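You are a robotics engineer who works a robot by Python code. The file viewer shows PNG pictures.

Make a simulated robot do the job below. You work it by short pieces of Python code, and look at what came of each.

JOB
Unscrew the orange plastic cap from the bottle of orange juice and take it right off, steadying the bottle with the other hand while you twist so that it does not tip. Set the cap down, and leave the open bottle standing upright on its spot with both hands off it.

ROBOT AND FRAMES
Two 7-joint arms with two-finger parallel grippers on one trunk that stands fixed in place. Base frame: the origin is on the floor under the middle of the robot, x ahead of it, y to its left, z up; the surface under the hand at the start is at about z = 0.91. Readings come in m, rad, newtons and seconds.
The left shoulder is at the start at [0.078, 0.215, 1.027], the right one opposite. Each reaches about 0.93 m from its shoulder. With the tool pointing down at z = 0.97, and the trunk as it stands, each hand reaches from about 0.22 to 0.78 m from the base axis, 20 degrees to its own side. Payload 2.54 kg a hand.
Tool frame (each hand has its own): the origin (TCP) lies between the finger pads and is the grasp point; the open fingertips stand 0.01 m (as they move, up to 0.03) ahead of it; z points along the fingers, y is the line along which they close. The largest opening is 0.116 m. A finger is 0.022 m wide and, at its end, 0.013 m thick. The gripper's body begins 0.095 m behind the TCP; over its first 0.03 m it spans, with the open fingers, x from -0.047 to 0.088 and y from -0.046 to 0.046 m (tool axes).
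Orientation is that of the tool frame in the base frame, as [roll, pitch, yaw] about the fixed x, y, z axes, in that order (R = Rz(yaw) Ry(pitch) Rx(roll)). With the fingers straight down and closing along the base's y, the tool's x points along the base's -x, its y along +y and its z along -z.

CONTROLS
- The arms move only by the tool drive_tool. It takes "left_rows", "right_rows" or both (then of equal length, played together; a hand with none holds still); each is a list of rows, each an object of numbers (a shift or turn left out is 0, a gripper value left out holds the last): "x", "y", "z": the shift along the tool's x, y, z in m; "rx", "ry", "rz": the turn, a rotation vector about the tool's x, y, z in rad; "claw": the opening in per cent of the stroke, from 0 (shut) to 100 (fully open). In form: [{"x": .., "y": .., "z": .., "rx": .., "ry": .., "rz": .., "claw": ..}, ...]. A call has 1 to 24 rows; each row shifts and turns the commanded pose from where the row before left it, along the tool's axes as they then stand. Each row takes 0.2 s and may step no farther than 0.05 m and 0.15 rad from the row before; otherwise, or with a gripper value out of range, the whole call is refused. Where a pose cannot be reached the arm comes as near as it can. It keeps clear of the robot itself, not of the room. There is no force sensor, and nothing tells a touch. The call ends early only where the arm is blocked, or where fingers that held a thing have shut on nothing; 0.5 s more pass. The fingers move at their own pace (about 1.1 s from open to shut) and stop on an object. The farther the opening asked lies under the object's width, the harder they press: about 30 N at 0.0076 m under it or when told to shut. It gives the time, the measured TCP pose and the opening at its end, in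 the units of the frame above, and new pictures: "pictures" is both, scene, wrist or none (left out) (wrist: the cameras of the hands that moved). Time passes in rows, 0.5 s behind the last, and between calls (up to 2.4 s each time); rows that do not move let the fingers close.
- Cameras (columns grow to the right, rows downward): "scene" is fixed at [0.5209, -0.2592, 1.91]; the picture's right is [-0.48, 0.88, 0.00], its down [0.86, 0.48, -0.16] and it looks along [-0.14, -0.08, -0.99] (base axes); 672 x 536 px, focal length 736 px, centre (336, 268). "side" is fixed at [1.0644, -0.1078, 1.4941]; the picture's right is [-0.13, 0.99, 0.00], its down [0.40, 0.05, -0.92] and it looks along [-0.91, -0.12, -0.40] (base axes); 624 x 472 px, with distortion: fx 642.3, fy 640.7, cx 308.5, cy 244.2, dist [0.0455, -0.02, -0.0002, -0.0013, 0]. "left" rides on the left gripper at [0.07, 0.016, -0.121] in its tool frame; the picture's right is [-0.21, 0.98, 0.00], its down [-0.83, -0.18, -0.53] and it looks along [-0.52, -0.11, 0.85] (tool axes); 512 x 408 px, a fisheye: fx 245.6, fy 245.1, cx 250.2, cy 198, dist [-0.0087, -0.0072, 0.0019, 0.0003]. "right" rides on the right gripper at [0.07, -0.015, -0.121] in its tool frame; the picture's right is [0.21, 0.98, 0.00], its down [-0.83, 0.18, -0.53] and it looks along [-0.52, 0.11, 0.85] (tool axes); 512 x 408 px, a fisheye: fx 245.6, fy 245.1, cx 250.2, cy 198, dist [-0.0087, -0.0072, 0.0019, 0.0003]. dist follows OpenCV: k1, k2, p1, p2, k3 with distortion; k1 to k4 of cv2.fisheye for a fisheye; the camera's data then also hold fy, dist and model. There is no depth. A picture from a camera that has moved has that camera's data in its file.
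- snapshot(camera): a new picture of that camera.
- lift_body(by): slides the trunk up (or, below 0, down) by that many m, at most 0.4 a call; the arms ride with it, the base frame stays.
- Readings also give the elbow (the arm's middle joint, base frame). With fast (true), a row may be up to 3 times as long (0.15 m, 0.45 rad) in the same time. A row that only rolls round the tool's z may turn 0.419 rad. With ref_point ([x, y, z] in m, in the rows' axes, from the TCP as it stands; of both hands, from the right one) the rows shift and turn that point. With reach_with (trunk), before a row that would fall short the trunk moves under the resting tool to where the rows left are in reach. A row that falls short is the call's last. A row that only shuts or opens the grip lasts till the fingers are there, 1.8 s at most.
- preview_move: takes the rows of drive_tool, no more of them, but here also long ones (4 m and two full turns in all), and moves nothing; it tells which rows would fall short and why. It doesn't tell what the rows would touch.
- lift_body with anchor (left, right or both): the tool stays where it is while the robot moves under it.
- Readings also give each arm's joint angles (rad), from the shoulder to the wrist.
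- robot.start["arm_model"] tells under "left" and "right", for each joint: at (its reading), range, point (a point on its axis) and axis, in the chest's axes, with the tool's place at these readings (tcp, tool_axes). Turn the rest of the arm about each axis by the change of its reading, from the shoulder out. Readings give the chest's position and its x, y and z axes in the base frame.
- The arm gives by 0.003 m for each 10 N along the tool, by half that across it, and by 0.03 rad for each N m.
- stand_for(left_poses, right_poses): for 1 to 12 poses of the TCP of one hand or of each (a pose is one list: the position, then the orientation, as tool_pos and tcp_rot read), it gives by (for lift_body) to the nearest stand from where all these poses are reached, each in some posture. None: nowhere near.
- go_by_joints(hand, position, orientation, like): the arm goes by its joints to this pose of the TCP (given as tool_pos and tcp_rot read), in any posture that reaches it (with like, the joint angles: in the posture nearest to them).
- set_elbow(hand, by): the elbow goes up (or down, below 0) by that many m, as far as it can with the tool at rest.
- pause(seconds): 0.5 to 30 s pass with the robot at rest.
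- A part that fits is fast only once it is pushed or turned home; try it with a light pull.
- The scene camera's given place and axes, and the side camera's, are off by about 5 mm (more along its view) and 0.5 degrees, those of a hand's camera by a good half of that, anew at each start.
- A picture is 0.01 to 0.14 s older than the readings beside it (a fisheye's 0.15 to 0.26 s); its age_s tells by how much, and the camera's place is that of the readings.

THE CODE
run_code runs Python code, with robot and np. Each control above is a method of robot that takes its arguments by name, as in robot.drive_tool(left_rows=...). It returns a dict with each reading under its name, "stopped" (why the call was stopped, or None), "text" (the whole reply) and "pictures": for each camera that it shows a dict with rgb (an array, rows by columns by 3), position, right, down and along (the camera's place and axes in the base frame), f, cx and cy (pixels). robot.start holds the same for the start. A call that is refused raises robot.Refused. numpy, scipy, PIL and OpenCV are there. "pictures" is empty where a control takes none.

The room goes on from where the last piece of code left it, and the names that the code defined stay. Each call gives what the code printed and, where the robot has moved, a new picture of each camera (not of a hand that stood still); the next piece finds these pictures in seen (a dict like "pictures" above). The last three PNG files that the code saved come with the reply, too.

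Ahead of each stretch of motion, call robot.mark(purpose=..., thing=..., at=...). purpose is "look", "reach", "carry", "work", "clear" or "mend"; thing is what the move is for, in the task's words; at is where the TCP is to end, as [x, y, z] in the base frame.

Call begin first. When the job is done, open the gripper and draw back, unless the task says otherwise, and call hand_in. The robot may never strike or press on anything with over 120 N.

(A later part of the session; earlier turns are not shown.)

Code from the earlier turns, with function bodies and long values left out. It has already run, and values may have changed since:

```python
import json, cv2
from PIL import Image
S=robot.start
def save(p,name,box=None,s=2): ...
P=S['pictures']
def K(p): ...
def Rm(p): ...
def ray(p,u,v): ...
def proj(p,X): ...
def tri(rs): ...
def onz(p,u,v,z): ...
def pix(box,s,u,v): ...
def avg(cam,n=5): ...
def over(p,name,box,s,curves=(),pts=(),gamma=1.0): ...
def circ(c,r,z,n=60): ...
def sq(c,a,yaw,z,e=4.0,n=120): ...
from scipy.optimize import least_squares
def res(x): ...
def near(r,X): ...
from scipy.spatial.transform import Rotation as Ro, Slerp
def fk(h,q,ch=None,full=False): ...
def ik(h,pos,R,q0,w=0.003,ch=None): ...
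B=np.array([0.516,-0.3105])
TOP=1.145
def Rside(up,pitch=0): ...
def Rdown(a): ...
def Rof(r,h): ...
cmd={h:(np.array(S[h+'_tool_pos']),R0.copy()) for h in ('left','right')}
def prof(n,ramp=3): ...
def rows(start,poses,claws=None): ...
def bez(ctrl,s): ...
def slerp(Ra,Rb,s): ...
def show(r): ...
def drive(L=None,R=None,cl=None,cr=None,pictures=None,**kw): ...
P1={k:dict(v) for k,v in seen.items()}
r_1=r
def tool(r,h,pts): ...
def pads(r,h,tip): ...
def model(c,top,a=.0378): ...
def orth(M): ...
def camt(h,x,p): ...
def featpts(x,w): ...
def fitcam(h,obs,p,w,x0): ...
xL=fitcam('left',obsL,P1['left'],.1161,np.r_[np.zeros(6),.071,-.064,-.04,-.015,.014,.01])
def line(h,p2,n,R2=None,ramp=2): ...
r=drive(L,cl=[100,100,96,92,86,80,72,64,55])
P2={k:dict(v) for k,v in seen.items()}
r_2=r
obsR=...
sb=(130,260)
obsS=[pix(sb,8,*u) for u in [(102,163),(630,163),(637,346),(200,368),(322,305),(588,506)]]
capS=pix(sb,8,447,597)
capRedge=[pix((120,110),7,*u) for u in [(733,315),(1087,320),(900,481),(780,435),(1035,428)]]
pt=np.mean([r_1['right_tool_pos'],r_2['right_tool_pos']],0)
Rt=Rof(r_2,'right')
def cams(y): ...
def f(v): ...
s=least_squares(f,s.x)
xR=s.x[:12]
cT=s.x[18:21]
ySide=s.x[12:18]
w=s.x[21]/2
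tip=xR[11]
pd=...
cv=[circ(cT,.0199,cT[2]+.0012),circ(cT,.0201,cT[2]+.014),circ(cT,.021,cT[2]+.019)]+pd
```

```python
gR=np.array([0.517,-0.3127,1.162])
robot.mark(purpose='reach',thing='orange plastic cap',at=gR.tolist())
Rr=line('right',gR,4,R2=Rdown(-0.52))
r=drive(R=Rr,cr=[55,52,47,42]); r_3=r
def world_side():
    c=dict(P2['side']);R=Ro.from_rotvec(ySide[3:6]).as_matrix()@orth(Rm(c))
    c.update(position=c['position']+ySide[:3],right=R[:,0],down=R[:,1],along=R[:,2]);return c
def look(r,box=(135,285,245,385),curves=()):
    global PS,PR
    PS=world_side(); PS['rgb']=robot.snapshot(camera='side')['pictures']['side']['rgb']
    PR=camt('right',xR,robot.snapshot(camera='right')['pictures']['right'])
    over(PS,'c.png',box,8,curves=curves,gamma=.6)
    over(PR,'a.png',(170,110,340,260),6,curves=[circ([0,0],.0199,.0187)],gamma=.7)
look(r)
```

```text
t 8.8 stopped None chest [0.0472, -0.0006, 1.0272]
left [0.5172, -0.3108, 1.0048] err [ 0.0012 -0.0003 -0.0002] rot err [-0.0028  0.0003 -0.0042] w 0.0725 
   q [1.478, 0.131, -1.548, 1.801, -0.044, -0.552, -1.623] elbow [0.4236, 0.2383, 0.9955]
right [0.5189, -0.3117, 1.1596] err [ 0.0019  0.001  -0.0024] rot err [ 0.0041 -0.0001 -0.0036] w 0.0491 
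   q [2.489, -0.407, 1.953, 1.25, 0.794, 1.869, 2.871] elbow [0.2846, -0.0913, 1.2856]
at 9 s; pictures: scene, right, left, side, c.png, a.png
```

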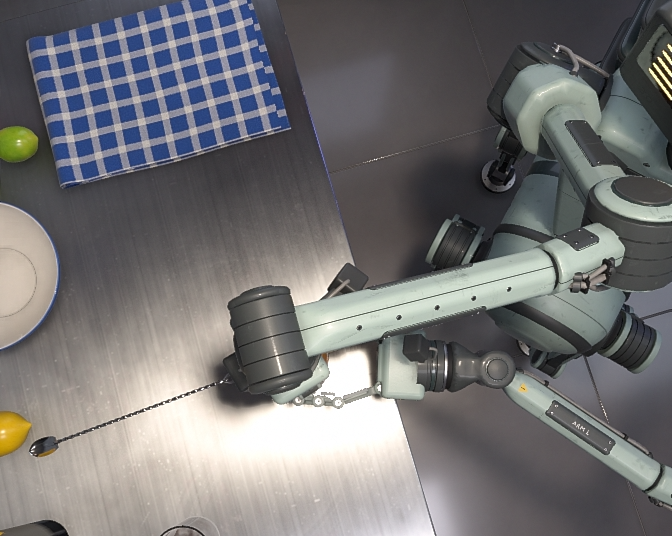

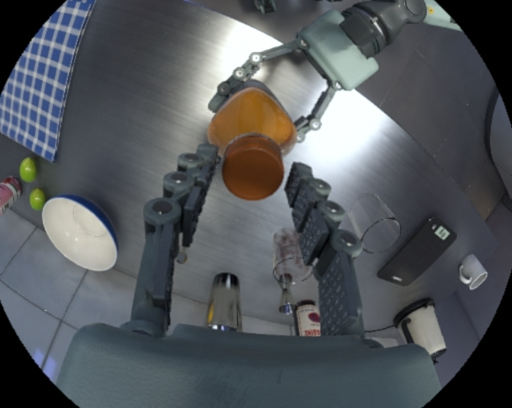

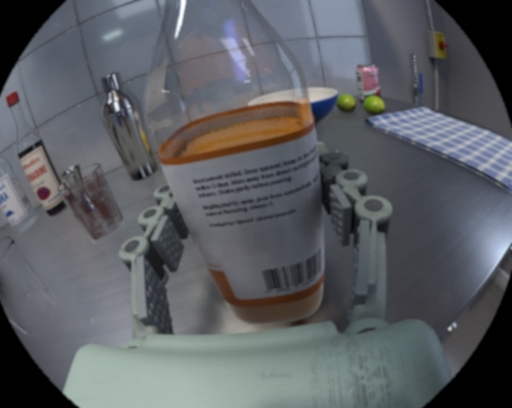

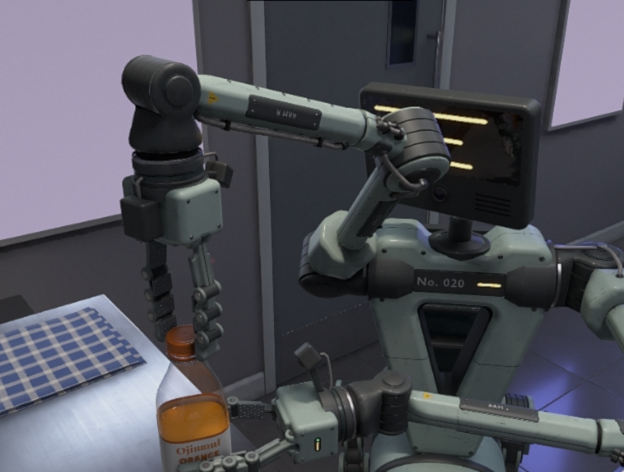

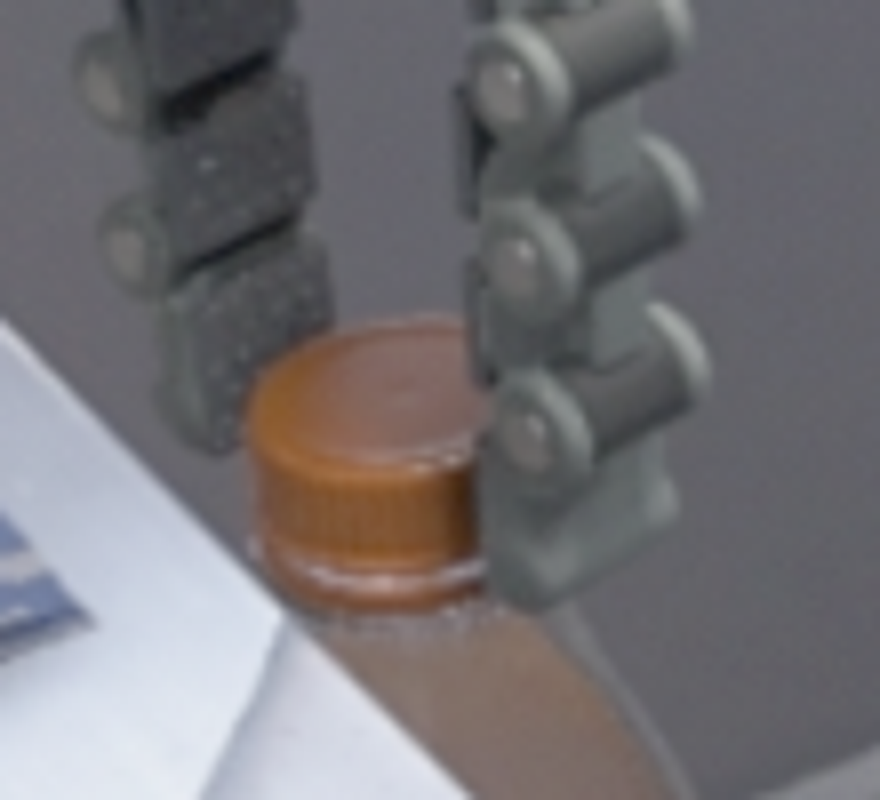

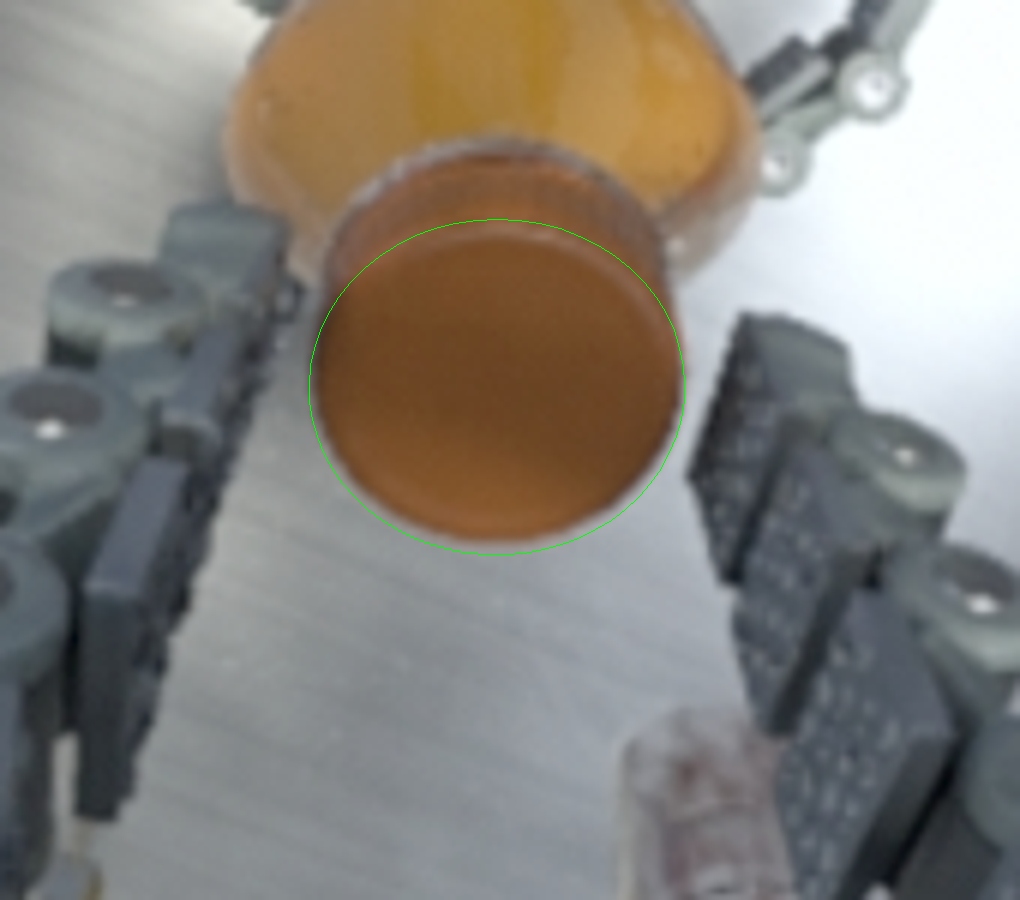

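```python
sb=(135,285)
oS=[pix(sb,8,*u) for u in [(102,82),(127,250),(503,85),(514,264),(530,436)]]
cS=pix(sb,8,408,396)
oRe=[pix((170,110),6,*u) for u in [(316,380),(683,380),(498,543),(370,495),(625,492)]]
pt=np.array(r['right_tool_pos']);Rt=Rof(r,'right')
Y=.0452-(.064-.0491)/2; dz=.0012; z2=-.0247+dz; z3=-.0002+dz; xp=.0129
def f(v):
    c=v[:3]; y=ySide.copy(); y[:3]+=v[3:6]
    cs=cams(y)
    fs=np.array([[-xp,-Y,z2],[-xp,-Y,z3],[-xp,Y,z2-.0247],[-xp,Y,z2],[-xp,Y,z3]])
    e=[(np.linalg.norm(onz(PR,*uv,c[2]+.0012)[:2]-c[:2])-.0197)/.0004 for uv in oRe]
    return np.r_[(proj(cs,fs)-np.array(oS)).ravel()/.3,v[3:6]/.001,(proj(cs,c)[0]-cS)/.3,e]
s=least_squares(f,np.r_[0,0,.017,0,0,0]);print(s.x,s.fun.round(1))
y=ySide.copy(); y[:3]+=s.x[3:6]; cs=cams(y); cs['rgb']=PS['rgb']; c=s.x[:3]
w=.0255;tip=.0287
pd=[np.array([[-.011,k*w,tip-.022],[-.011,k*w,tip],[.011,k*w,tip],[.011,k*w,tip-.022],[-.011,k*w,tip-.022]]) for k in (1,-1)]
over(cs,'c.png',(135,285,245,385),8,curves=[circ(c,.0201,tip)]+pd,pts=[c,[0,0,c[2]]],gamma=.6)
over(PR,'a.png',(170,110,340,260),6,curves=[circ(c,.0201,tip)]+pd,pts=[c,[0,0,c[2]]],gamma=.6)
```

```text
[ 0.0018 -0.0007  0.0168  0.0007 -0.0001 -0.0009] [ 0.8  1.6 -1.3  0.9 -1.8 -2.1  0.1 -1.  -0.4  0.2  0.7 -0.1 -0.9  2.6
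  0.9 -2.5  0.2  0.  -1.4 -0.8]
at 9 s; pictures: c.png, a.png
```

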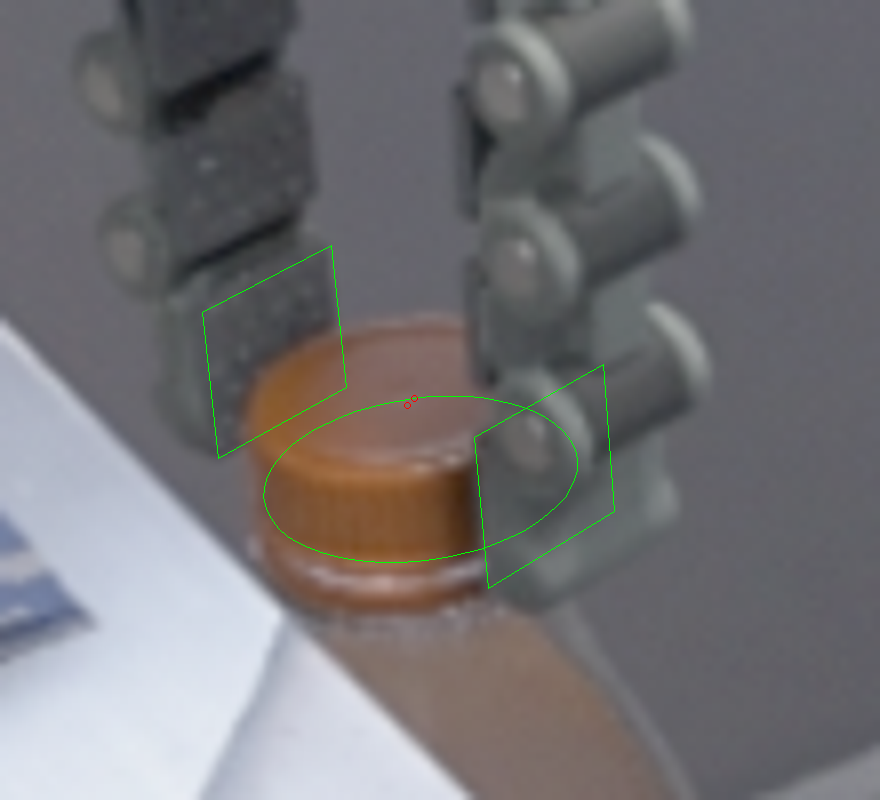

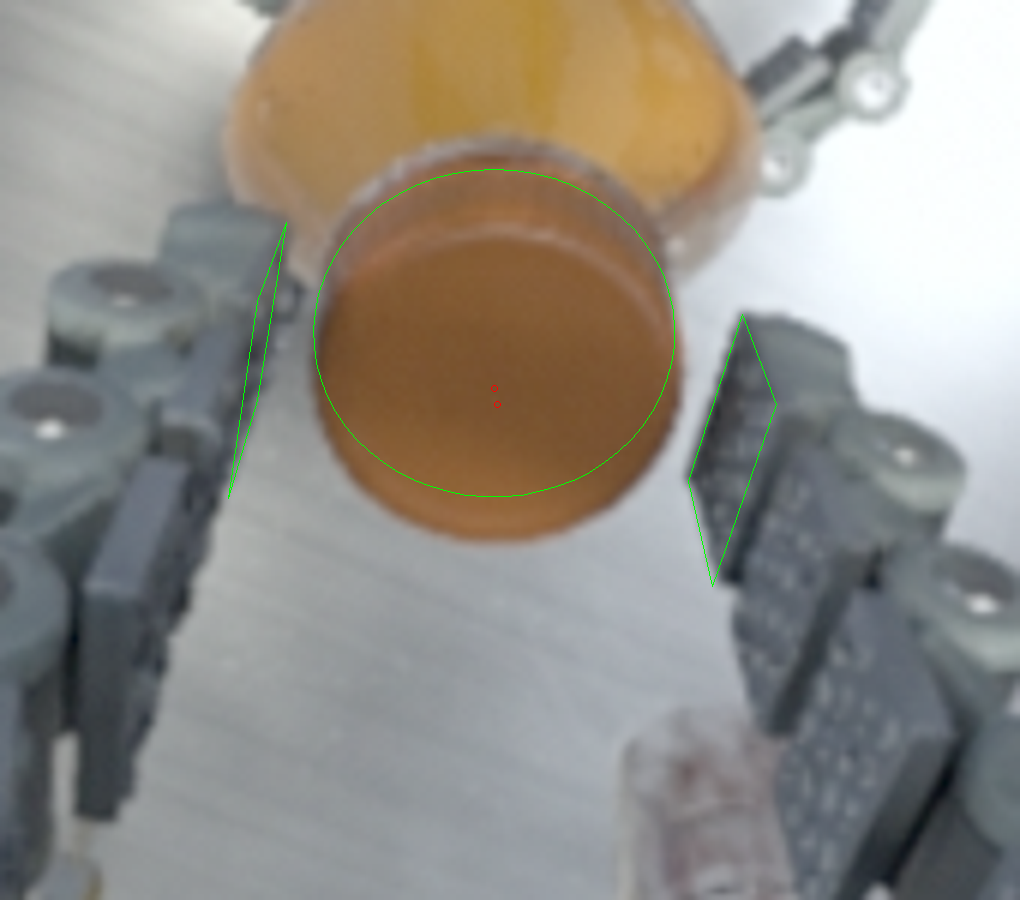

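```python
g2=cmd['right'][0]+cmd['right'][1]@np.array([0.0013,-0.0006,-0.0010])
robot.mark(purpose='reach',thing='orange plastic cap',at=g2.tolist())
Rr=line('right',g2,1)*3
r=drive(R=Rr,cr=[37,31,25]); r_4=r
look(r)
```

```text
t 9.8 stopped None chest [0.047, -0.0006, 1.0272]
left [0.5172, -0.311, 1.0049] err [ 0.0012 -0.0005 -0.0001] rot err [-0.0014  0.0011 -0.0002] w 0.0725 
   q [1.482, 0.131, -1.55, 1.799, -0.038, -0.552, -1.623] elbow [0.4261, 0.2417, 0.996]
right [0.5157, -0.3122, 1.1616] err [ 0.0001  0.0004 -0.0014] rot err [ 0.0058 -0.0011 -0.0036] w 0.0401 
   q [2.491, -0.408, 1.951, 1.251, 0.794, 1.873, 2.868] elbow [0.2816, -0.0944, 1.2837]
at 10 s; pictures: scene, right, left, side, c.png, a.png
```

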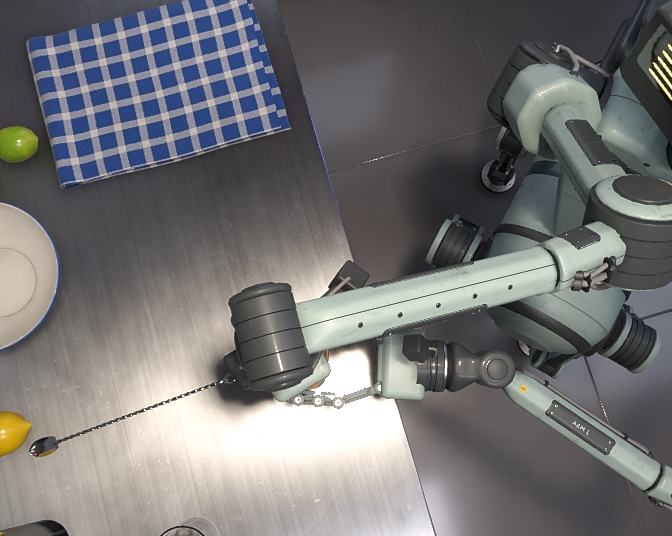

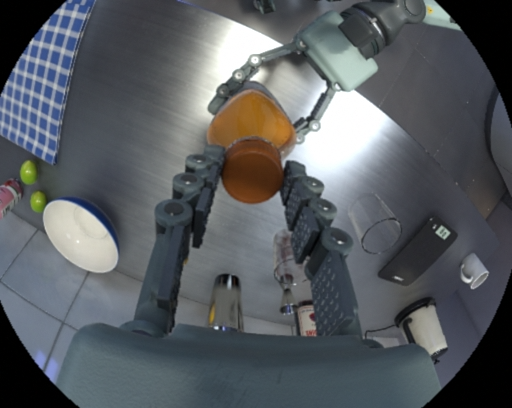

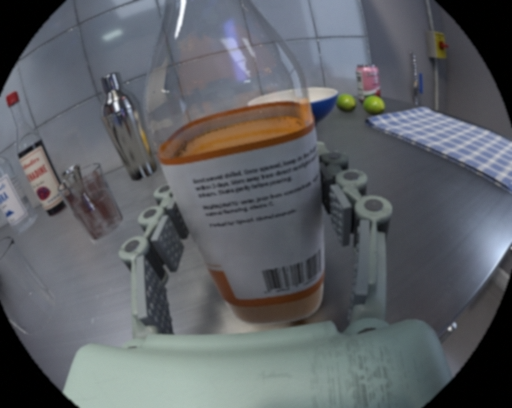

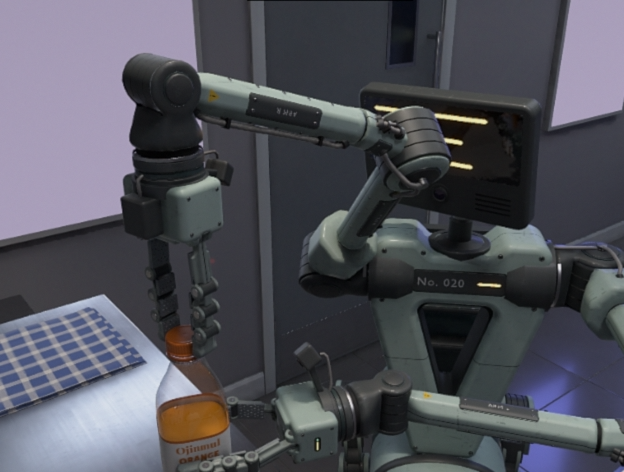

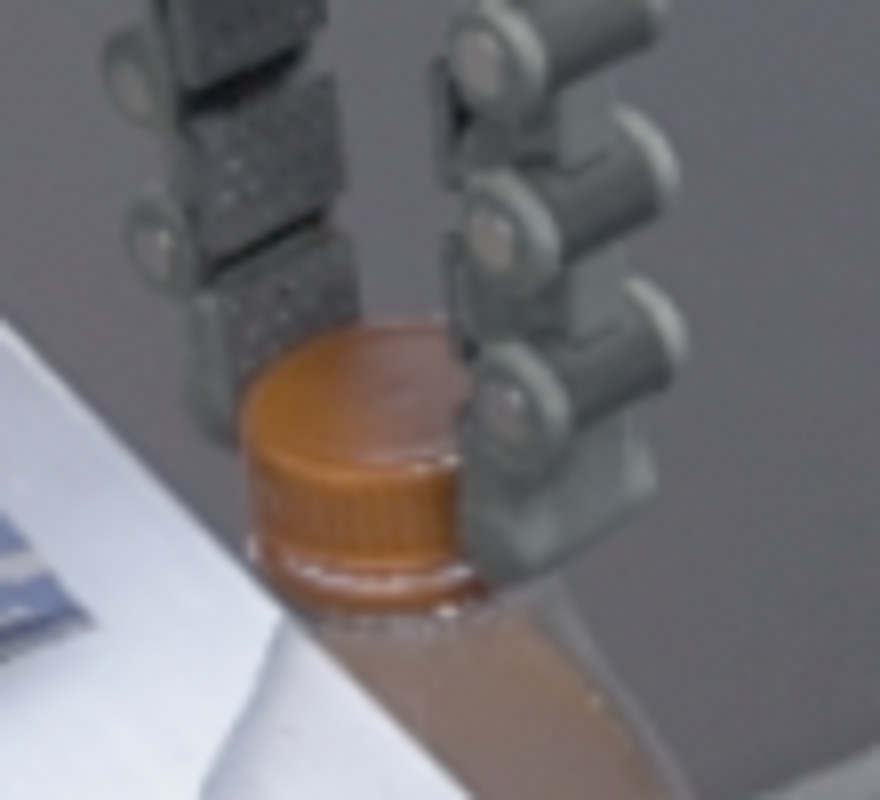

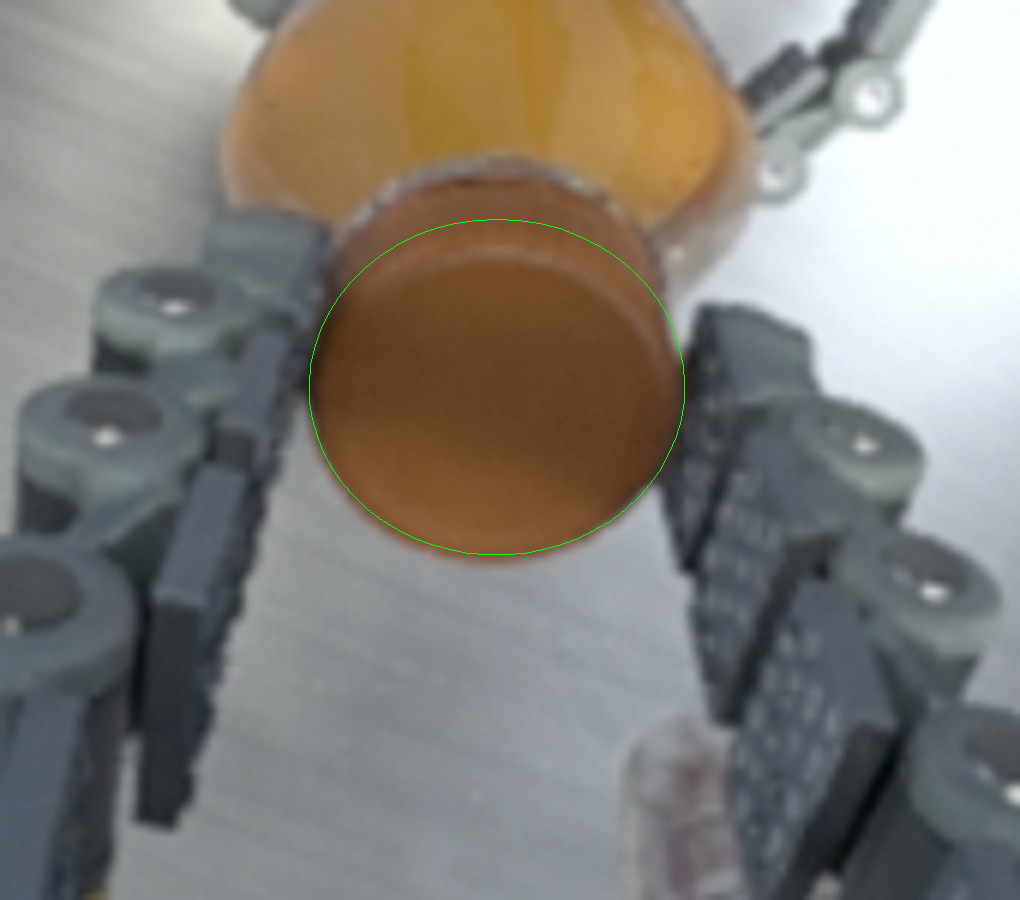

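```python
ang=-0.52
def twist(steps,pitch=0.003):
    p=cmd['right'][0];a=np.cumsum(steps)
    return [(p+[0,0,pitch*x/(2*np.pi)],Rdown(ang+x)) for x in a],a[-1]
full,_=twist([.29]*20)
print(robot.preview_move(right_rows=rows(cmd['right'],full))['text'])
before=(PS['rgb'].copy(),PR['rgb'].copy())
steps=[.05,.10,.15,.2,.25,.3,.3,.3,.3,.3,.3,.27,.2,.12]
robot.mark(purpose='work',thing='orange plastic cap',at=(cmd['right'][0]+[0,0,.003]).tolist())
try:
    Rr,da=twist(steps); r=drive(R=Rr)
except robot.Refused as e:
    print('refused',e); Rr,da=twist(steps,0); r=drive(R=Rr)
ang+=da; r_5=r
look(r)
```

```text
every row is in reach
t 13.0 stopped None chest [0.0469, -0.0006, 1.0277]
left [0.516, -0.3095, 1.0051] err [0.     0.001  0.0001] rot err [-0.0074 -0.0047  0.0008] w 0.0725 
   q [1.47, 0.133, -1.546, 1.805, -0.056, -0.557, -1.623] elbow [0.422, 0.2412, 0.9925]
right [0.5162, -0.3129, 1.165] err [ 0.0006 -0.0003  0.0005] rot err [-0.0058 -0.007   0.0046] w 0.0401 
   q [2.698, -0.286, 2.349, 1.251, 0.511, 1.723, -0.089] elbow [0.2353, -0.1288, 1.3294]
at 13 s; pictures: scene, right, left, side, c.png, a.png
```

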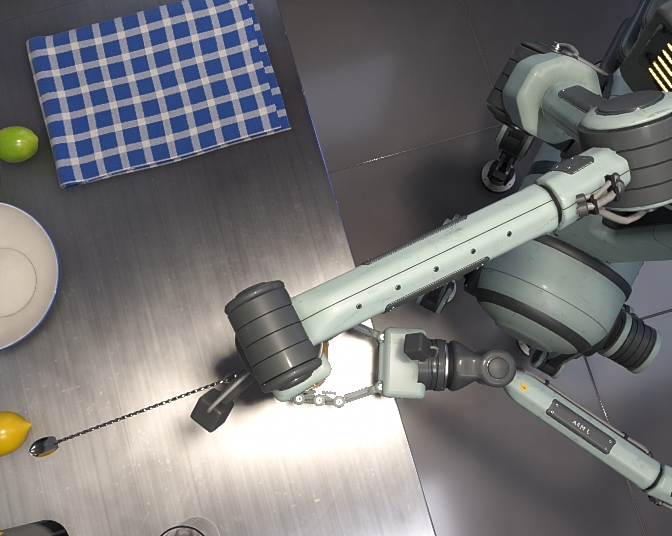

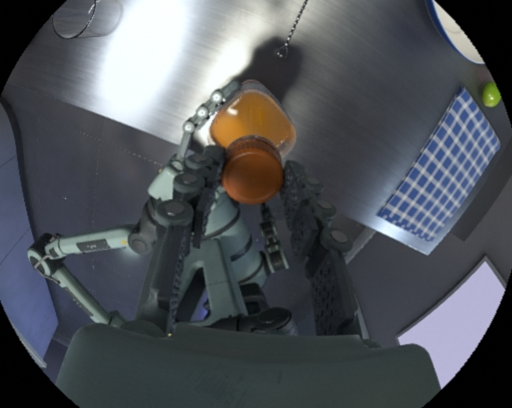

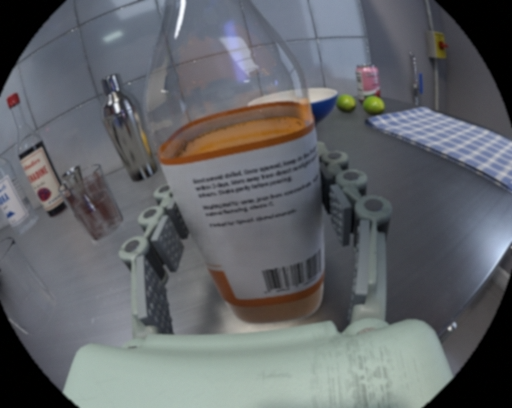

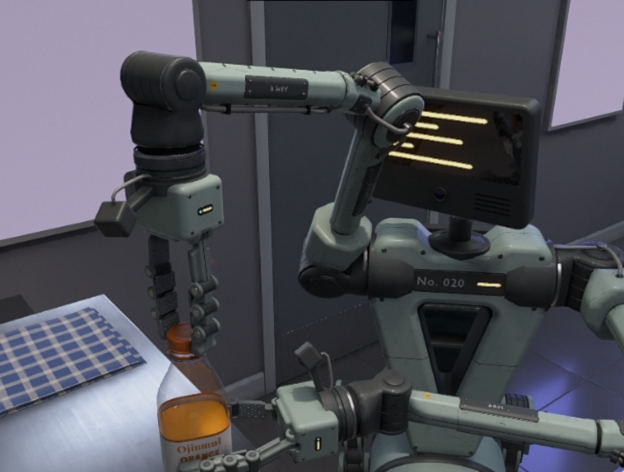

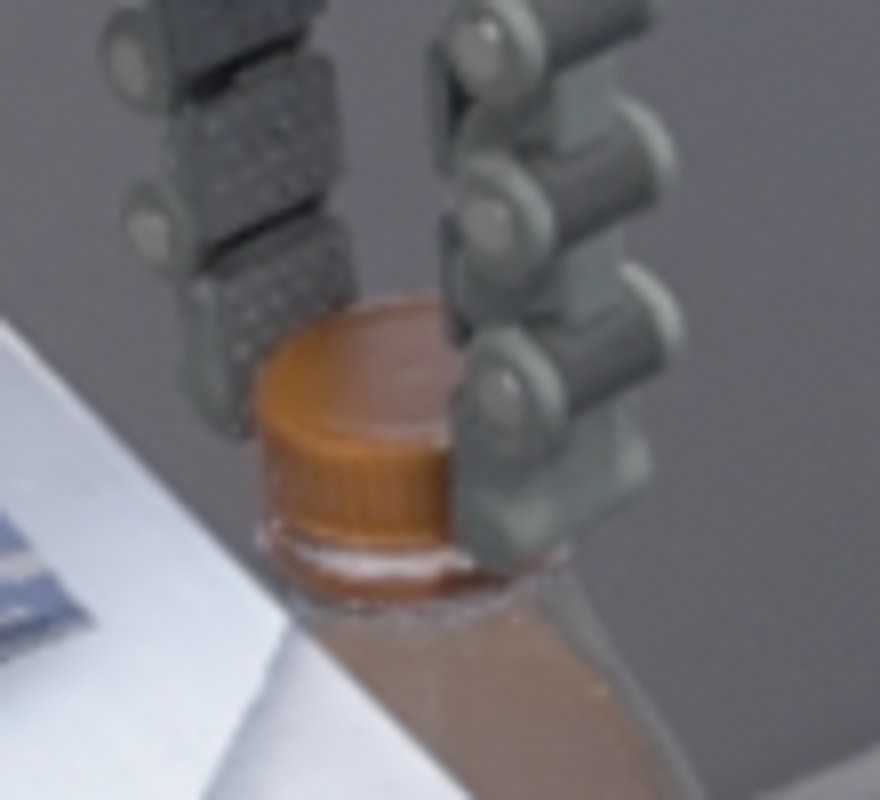

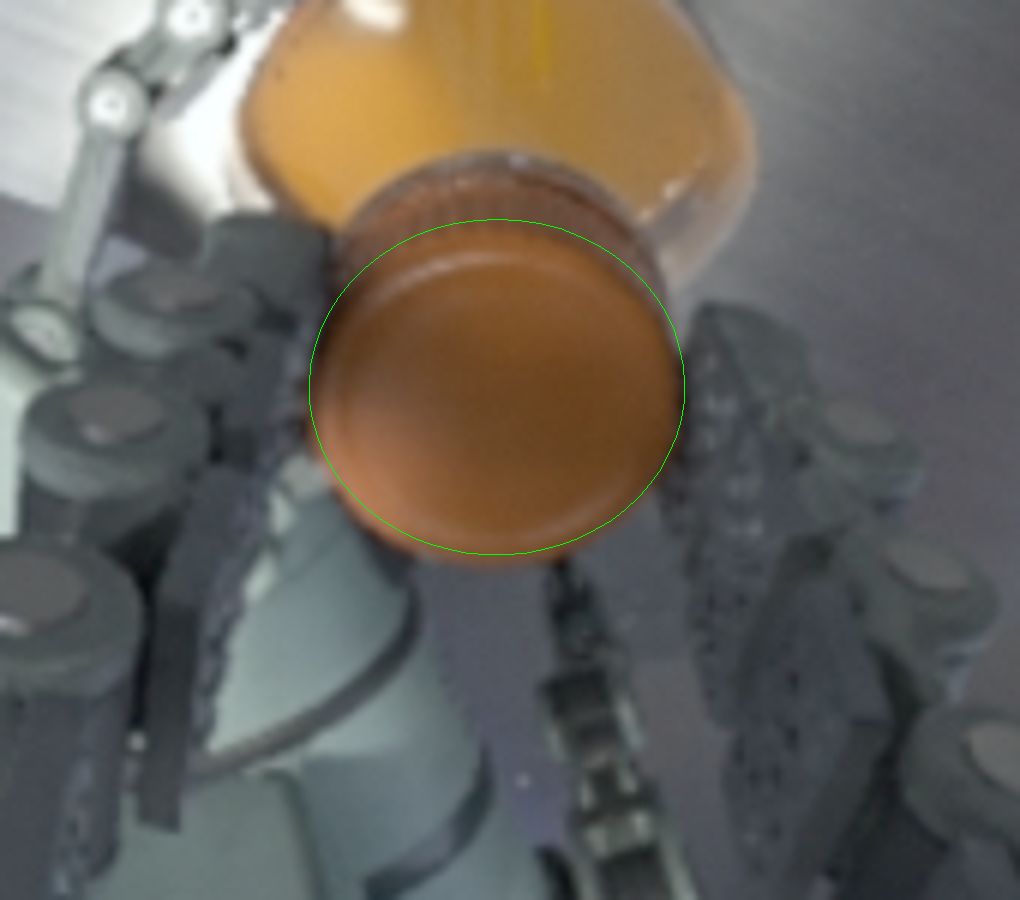

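```python
print([l for l in r['text'].split('\n') if 'allow' in l])
half=(PS['rgb'].copy(),PR['rgb'].copy())
steps=[.12,.22,.3,.3,.3,.3,.3,.3,.3,.23,.13]
Rr,da=twist(steps,0.0033)
Rr+=[(Rr[-1][0]+[0,0,.0015],Rr[-1][1]),(Rr[-1][0]+[0,0,.003],Rr[-1][1])]
robot.mark(purpose='work',thing='orange plastic cap',at=Rr[-1][0].tolist())
r=drive(R=Rr); ang+=da; r_6=r
look(r)
```

```text
["right joints allow a turn about the tool's z of: [1.396, -2.967]"]
t 15.8 stopped None chest [0.0469, -0.0008, 1.0269]
left [0.5165, -0.3098, 1.0049] err [ 0.0005  0.0007 -0.0001] rot err [-0.0036  0.0011  0.0018] w 0.0725 
   q [1.478, 0.133, -1.548, 1.803, -0.042, -0.553, -1.621] elbow [0.4267, 0.2396, 0.9972]
right [0.5167, -0.3123, 1.1695] err [0.0011 0.0003 0.0005] rot err [0.0011 0.0002 0.0006] w 0.0401 
   q [2.756, -0.216, 2.48, 1.23, 0.401, 1.709, -2.8] elbow [0.2216, -0.1521, 1.3418]
at 16 s; pictures: scene, right, left, side, c.png, a.png
```

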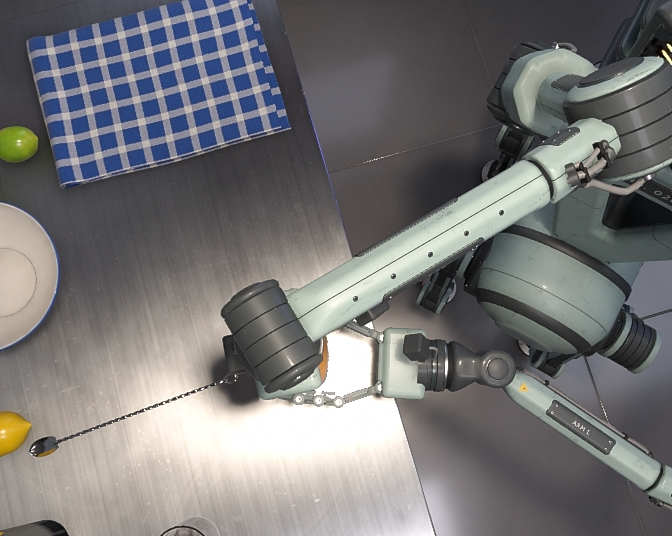

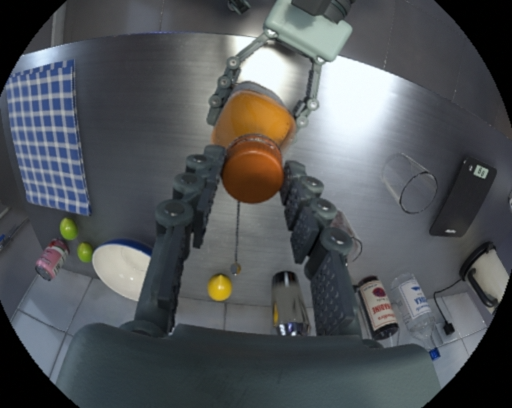

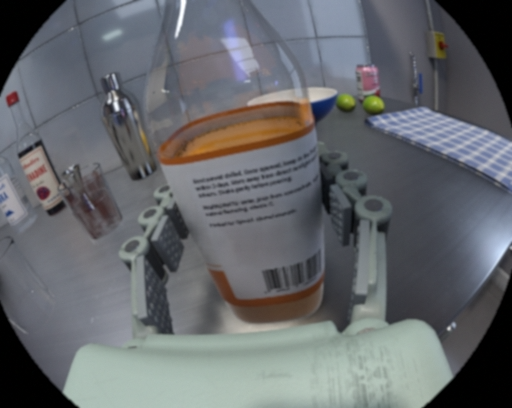

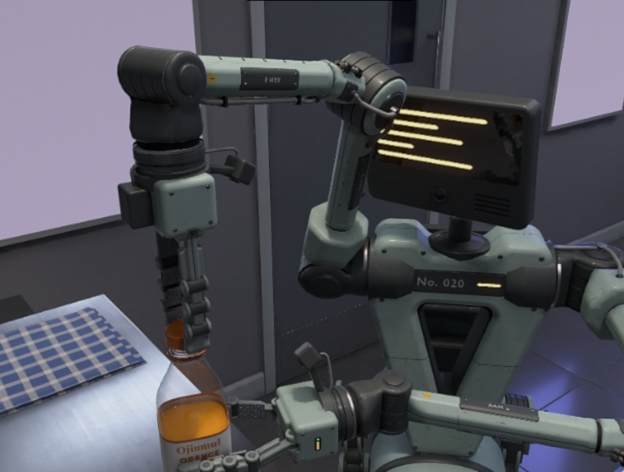

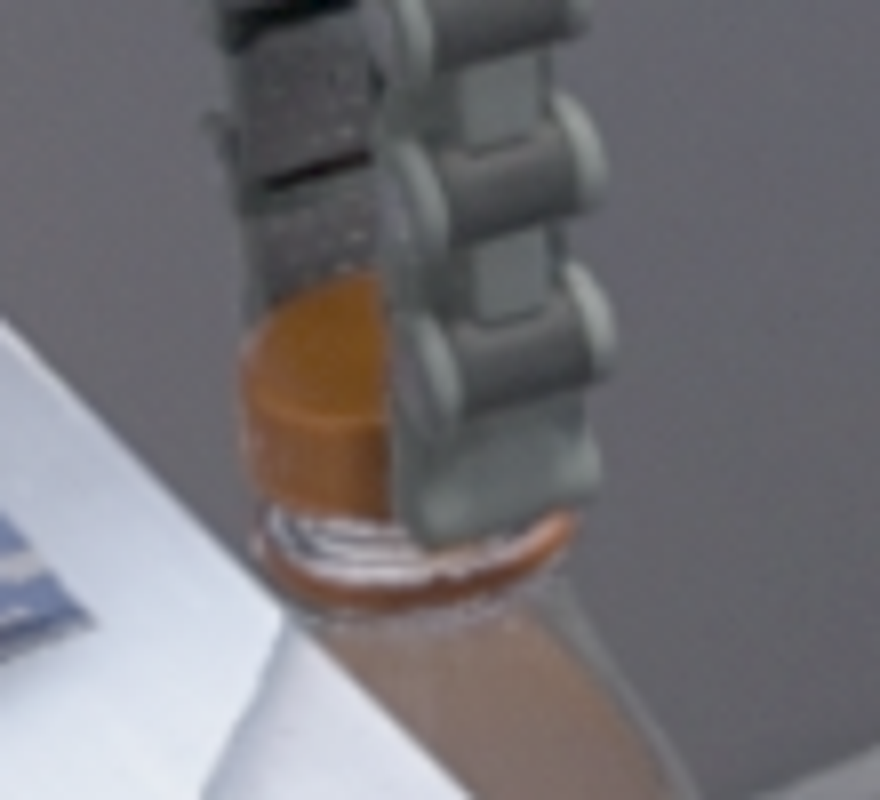

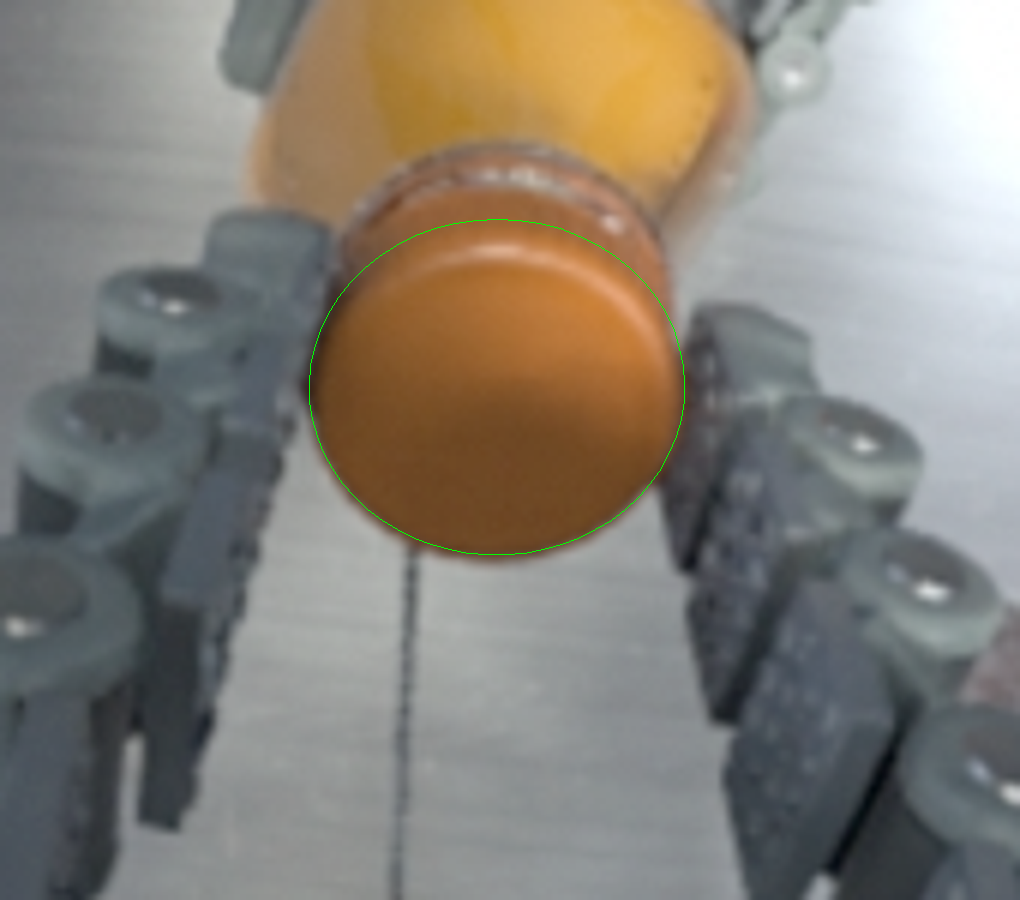

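```python
P6={k:dict(v) for k,v in seen.items()}
def wcam(h,r,p):
    c=camt(h,xL if h=='left' else xR,p);R=Rof(r,h)
    c.update(position=np.array(r[h+'_tool_pos'])+R@c['position'],right=R@c['right'],down=R@c['down'],along=R@c['along']);return c
cams_={'scene':P['scene'],'R0':wcam('right',S,P['right']),'L0':wcam('left',S,P['left']),'L1':wcam('left',r_1,P1['left']),'R6':wcam('right',r_6,PR),'R5':wcam('right',r_5,dict(PR,rgb=half[1])),'side':PS}
# top-down rectification on the plane z=0.91 for comparing views
def rect(c,z,x0=.2,x1=.8,y0=-.75,y1=-.15,s=.0012):
    xs=np.arange(x0,x1,s);ys=np.arange(y0,y1,s);X,Y=np.meshgrid(xs,ys,indexing='ij')
    uv=proj(c,np.c_[X.ravel(),Y.ravel(),np.full(X.size,z)]).astype(np.float32).reshape(*X.shape,2)
    im=cv2.remap(c['rgb'],uv[...,0],uv[...,1],cv2.INTER_CUBIC)
    for k in np.arange(0,.6,.1): im[int(k/s),:]=(0,255,0);im[:,int(k/s)]=(0,255,0)
    return im
ims=[rect(cams_[k],.91) for k in ('scene','R0','L0','L1','R6','R5')]
Image.fromarray(np.vstack([np.hstack(ims[:3]),np.hstack(ims[3:])])).save('a.png')
place=np.array([0.425,-0.485]); p0=cmd['right'][0]
def carry(da,zend=0.960):
    ctrl=[p0+[0,0,.018],p0+[0,0,.05],np.r_[place,1.26],np.r_[place,1.13],np.r_[place,zend]]
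    pts=np.vstack([np.linspace(p0,ctrl[0],10)[:-1],[bez(ctrl,s) for s in np.linspace(0,1,200)]])
    d=np.r_[0,np.cumsum(np.linalg.norm(np.diff(pts,axis=0),axis=1))]
    v=np.array([4,7,10,15,22,29,34,36,36,36,36,36,33,28,21,14,7.]);sv=np.cumsum(v)/v.sum()*d[-1]
    out=[]
    for s in sv:
        u=np.clip((s-.025)/(d[-1]*.8-.025),0,1);u=1-(1-u)**2
        out.append((np.array([np.interp(s,d,pts[:,k]) for k in range(3)]),Rdown(ang+da*u)))
    return out
Rr=carry(-0.6)
q=np.array(r['right_joint angles'])
for p,R in Rr:
    q,e=ik('right',p,R,q); ps=fk('right',q,full=True)[2]; cam=p+R@[.088,-.015,-.11]
    print(p,q.round(2),round(e,4),ps[3].round(2),'d',np.linalg.norm(p[:2]-B).round(3),'cam',np.linalg.norm(cam[:2]-B).round(3),cam[2].round(3))
print(robot.preview_move(right_rows=rows(cmd['right'],Rr))['text'])
```

```text
[ 0.5156 -0.3126  1.1731] [ 2.75 -0.21  2.48  1.22  0.4   1.72 -2.8 ] 0.0 [ 0.22 -0.15  1.34] d 0.002 cam 0.088 1.283
[ 0.5156 -0.3126  1.1803] [ 2.75 -0.21  2.48  1.19  0.4   1.74 -2.79] 0.0 [ 0.22 -0.16  1.34] d 0.002 cam 0.088 1.29
[ 0.5152 -0.3133  1.1905] [ 2.75 -0.2   2.47  1.15  0.39  1.77 -2.79] 0.0 [ 0.22 -0.16  1.34] d 0.003 cam 0.088 1.3
[ 0.51   -0.3232  1.2007] [ 2.75 -0.18  2.45  1.13  0.39  1.8  -2.76] 0.0 [ 0.22 -0.17  1.34] d 0.014 cam 0.086 1.311
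[ 0.5002 -0.3419  1.2089] [ 2.76 -0.16  2.41  1.11  0.38  1.81 -2.72] 0.0 [ 0.22 -0.17  1.34] d 0.035 cam 0.084 1.319
[ 0.4865 -0.3679  1.2132] [ 2.76 -0.13  2.37  1.11  0.36  1.82 -2.68] 0.0 [ 0.22 -0.18  1.35] d 0.065 cam 0.085 1.323
[ 0.4703 -0.3987  1.21  ] [ 2.77 -0.1   2.31  1.14  0.34  1.8  -2.65] 0.0 [ 0.22 -0.19  1.35] d 0.099 cam 0.093 1.32
[ 0.4545 -0.4288  1.1957] [ 2.78 -0.08  2.27  1.2   0.33  1.75 -2.63] 0.0 [ 0.21 -0.2   1.35] d 0.133 cam 0.108 1.306
[ 0.4421 -0.4525  1.1705] [ 2.78 -0.07  2.23  1.28  0.32  1.68 -2.63] 0.0 [ 0.21 -0.21  1.35] d 0.16 cam 0.123 1.28
[ 0.4338 -0.4682  1.138 ] [ 2.78 -0.06  2.21  1.38  0.33  1.58 -2.62] 0.0 [ 0.21 -0.21  1.35] d 0.178 cam 0.134 1.248
[ 0.429  -0.4773  1.1025] [ 2.76 -0.06  2.21  1.48  0.34  1.48 -2.62] 0.0 [ 0.22 -0.21  1.35] d 0.188 cam 0.14 1.213
[ 0.4265 -0.4821  1.0659] [ 2.74 -0.06  2.21  1.56  0.36  1.38 -2.63] 0.0 [ 0.22 -0.21  1.35] d 0.194 cam 0.143 1.176
[ 0.4255 -0.4841  1.032 ] [ 2.72 -0.05  2.23  1.64  0.37  1.29 -2.65] 0.0 [ 0.23 -0.21  1.34] d 0.196 cam 0.145 1.142
[ 0.4251 -0.4848  1.0032] [ 2.7  -0.04  2.24  1.69  0.39  1.22 -2.66] 0.0 [ 0.24 -0.22  1.34] d 0.197 cam 0.145 1.113
[ 0.425  -0.485   0.9816] [ 2.68 -0.03  2.26  1.73  0.4   1.16 -2.67] 0.0 [ 0.24 -0.22  1.34] d 0.197 cam 0.145 1.092
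[ 0.425  -0.485   0.9672] [ 2.67 -0.02  2.27  1.75  0.41  1.12 -2.68] 0.0 [ 0.25 -0.22  1.33] d 0.197 cam 0.145 1.077
[ 0.425 -0.485  0.96 ] [ 2.66 -0.01  2.27  1.76  0.42  1.1  -2.68] 0.0 [ 0.25 -0.23  1.33] d 0.197 cam 0.145 1.07
every row is in reach
at 16 s; pictures: scene, side, a.png
```

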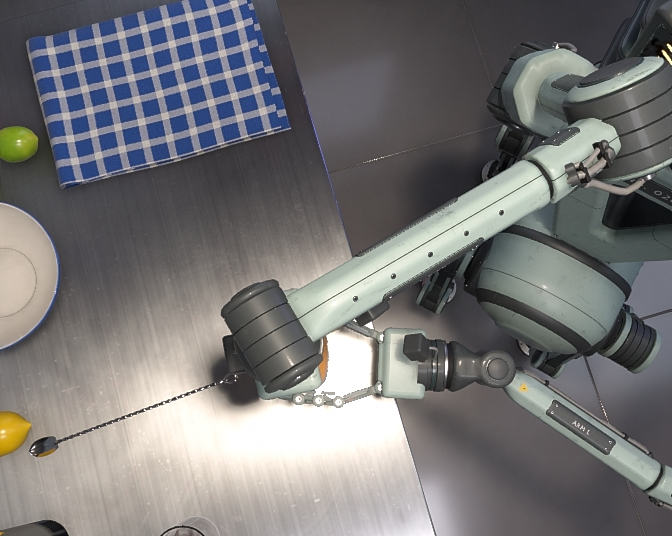

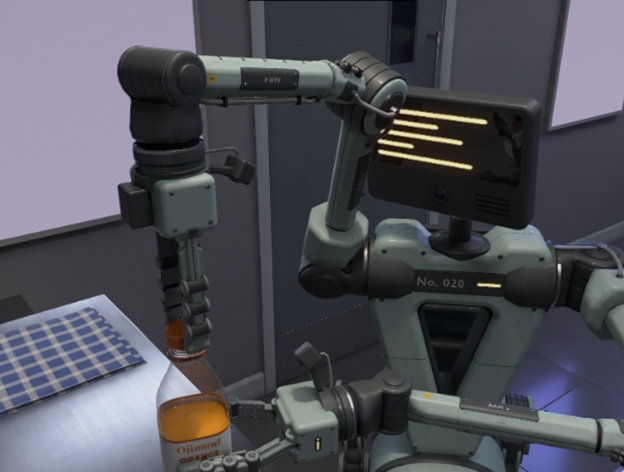

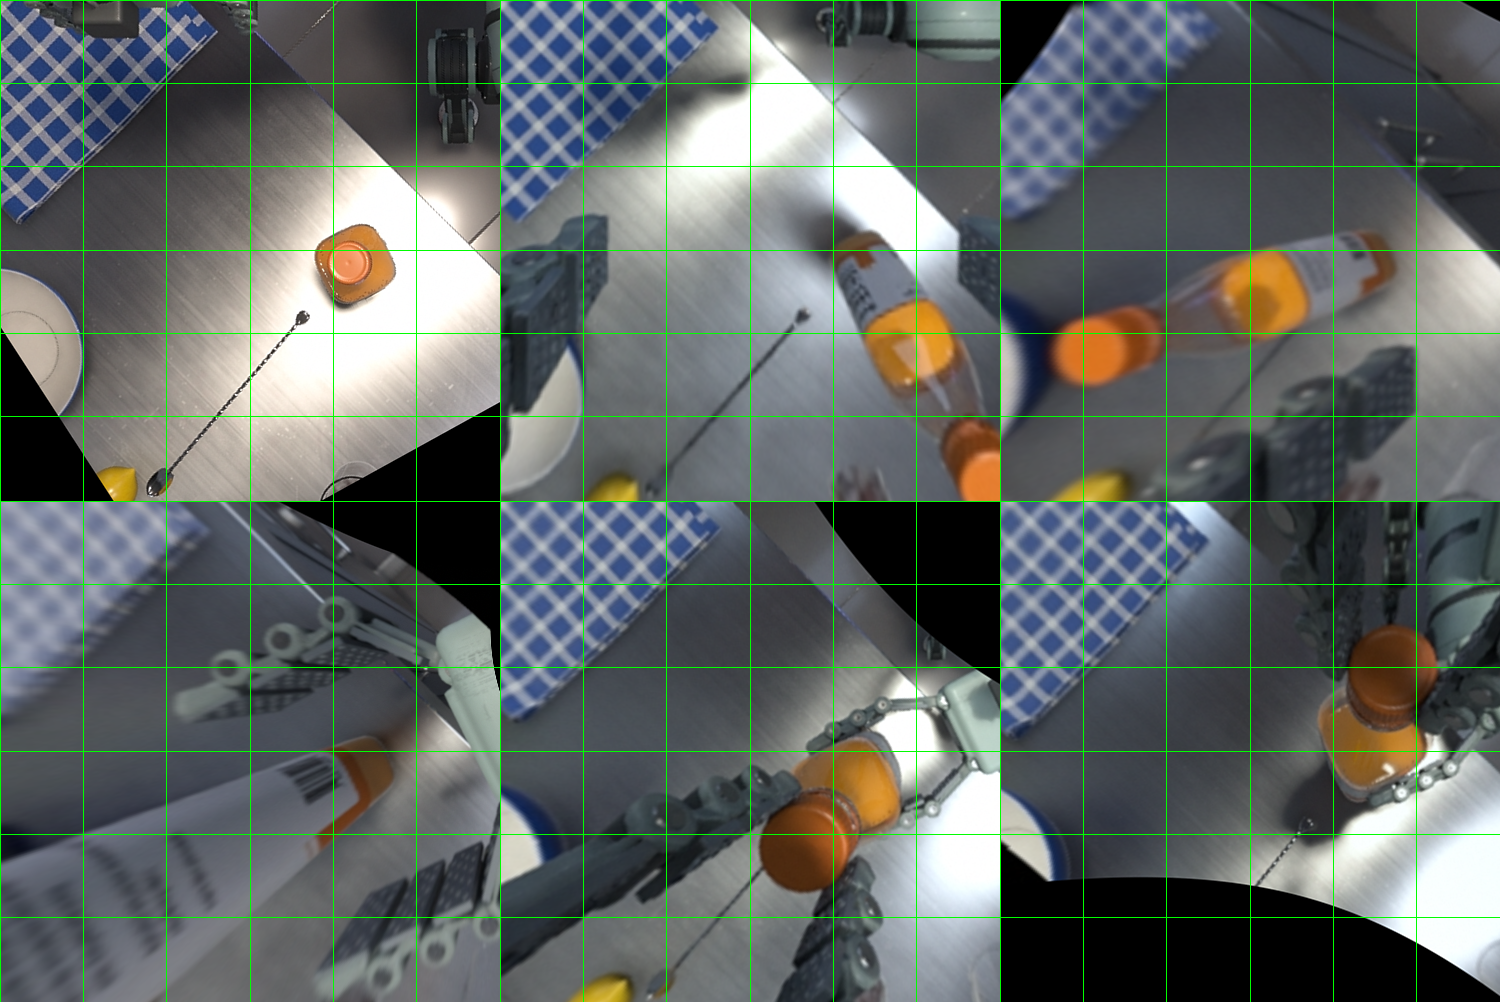

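```python
robot.mark(purpose='carry',thing='orange plastic cap',at=[float(place[0]),float(place[1]),0.940])
Rr=carry(-0.5,0.956)
r=drive(R=Rr); ang-=0.5; r_7=r
PL=robot.snapshot(camera='left')['pictures']['left']
look(r,box=(0,380,130,472))
over(PL,'b.png',(300,60,480,220),6,gamma=.7)
```

```text
t 19.7 stopped None chest [0.047, -0.0007, 1.0271]
left [0.5167, -0.3104, 1.0044] err [ 0.0007  0.0001 -0.0006] rot err [-0.0036  0.0011  0.0008] w 0.0725 
   q [1.478, 0.133, -1.548, 1.803, -0.042, -0.553, -1.621] elbow [0.4267, 0.2396, 0.9972]
right [0.4258, -0.4838, 0.9533] err [ 0.0008  0.0012 -0.0027] rot err [ 0.      0.0047 -0.0014] w 0.0401 
   q [2.628, -0.031, 2.25, 1.765, 0.457, 1.108, -2.813] elbow [0.2645, -0.2177, 1.3258]
at 20 s; pictures: scene, right, side, c.png, a.png, b.png
```

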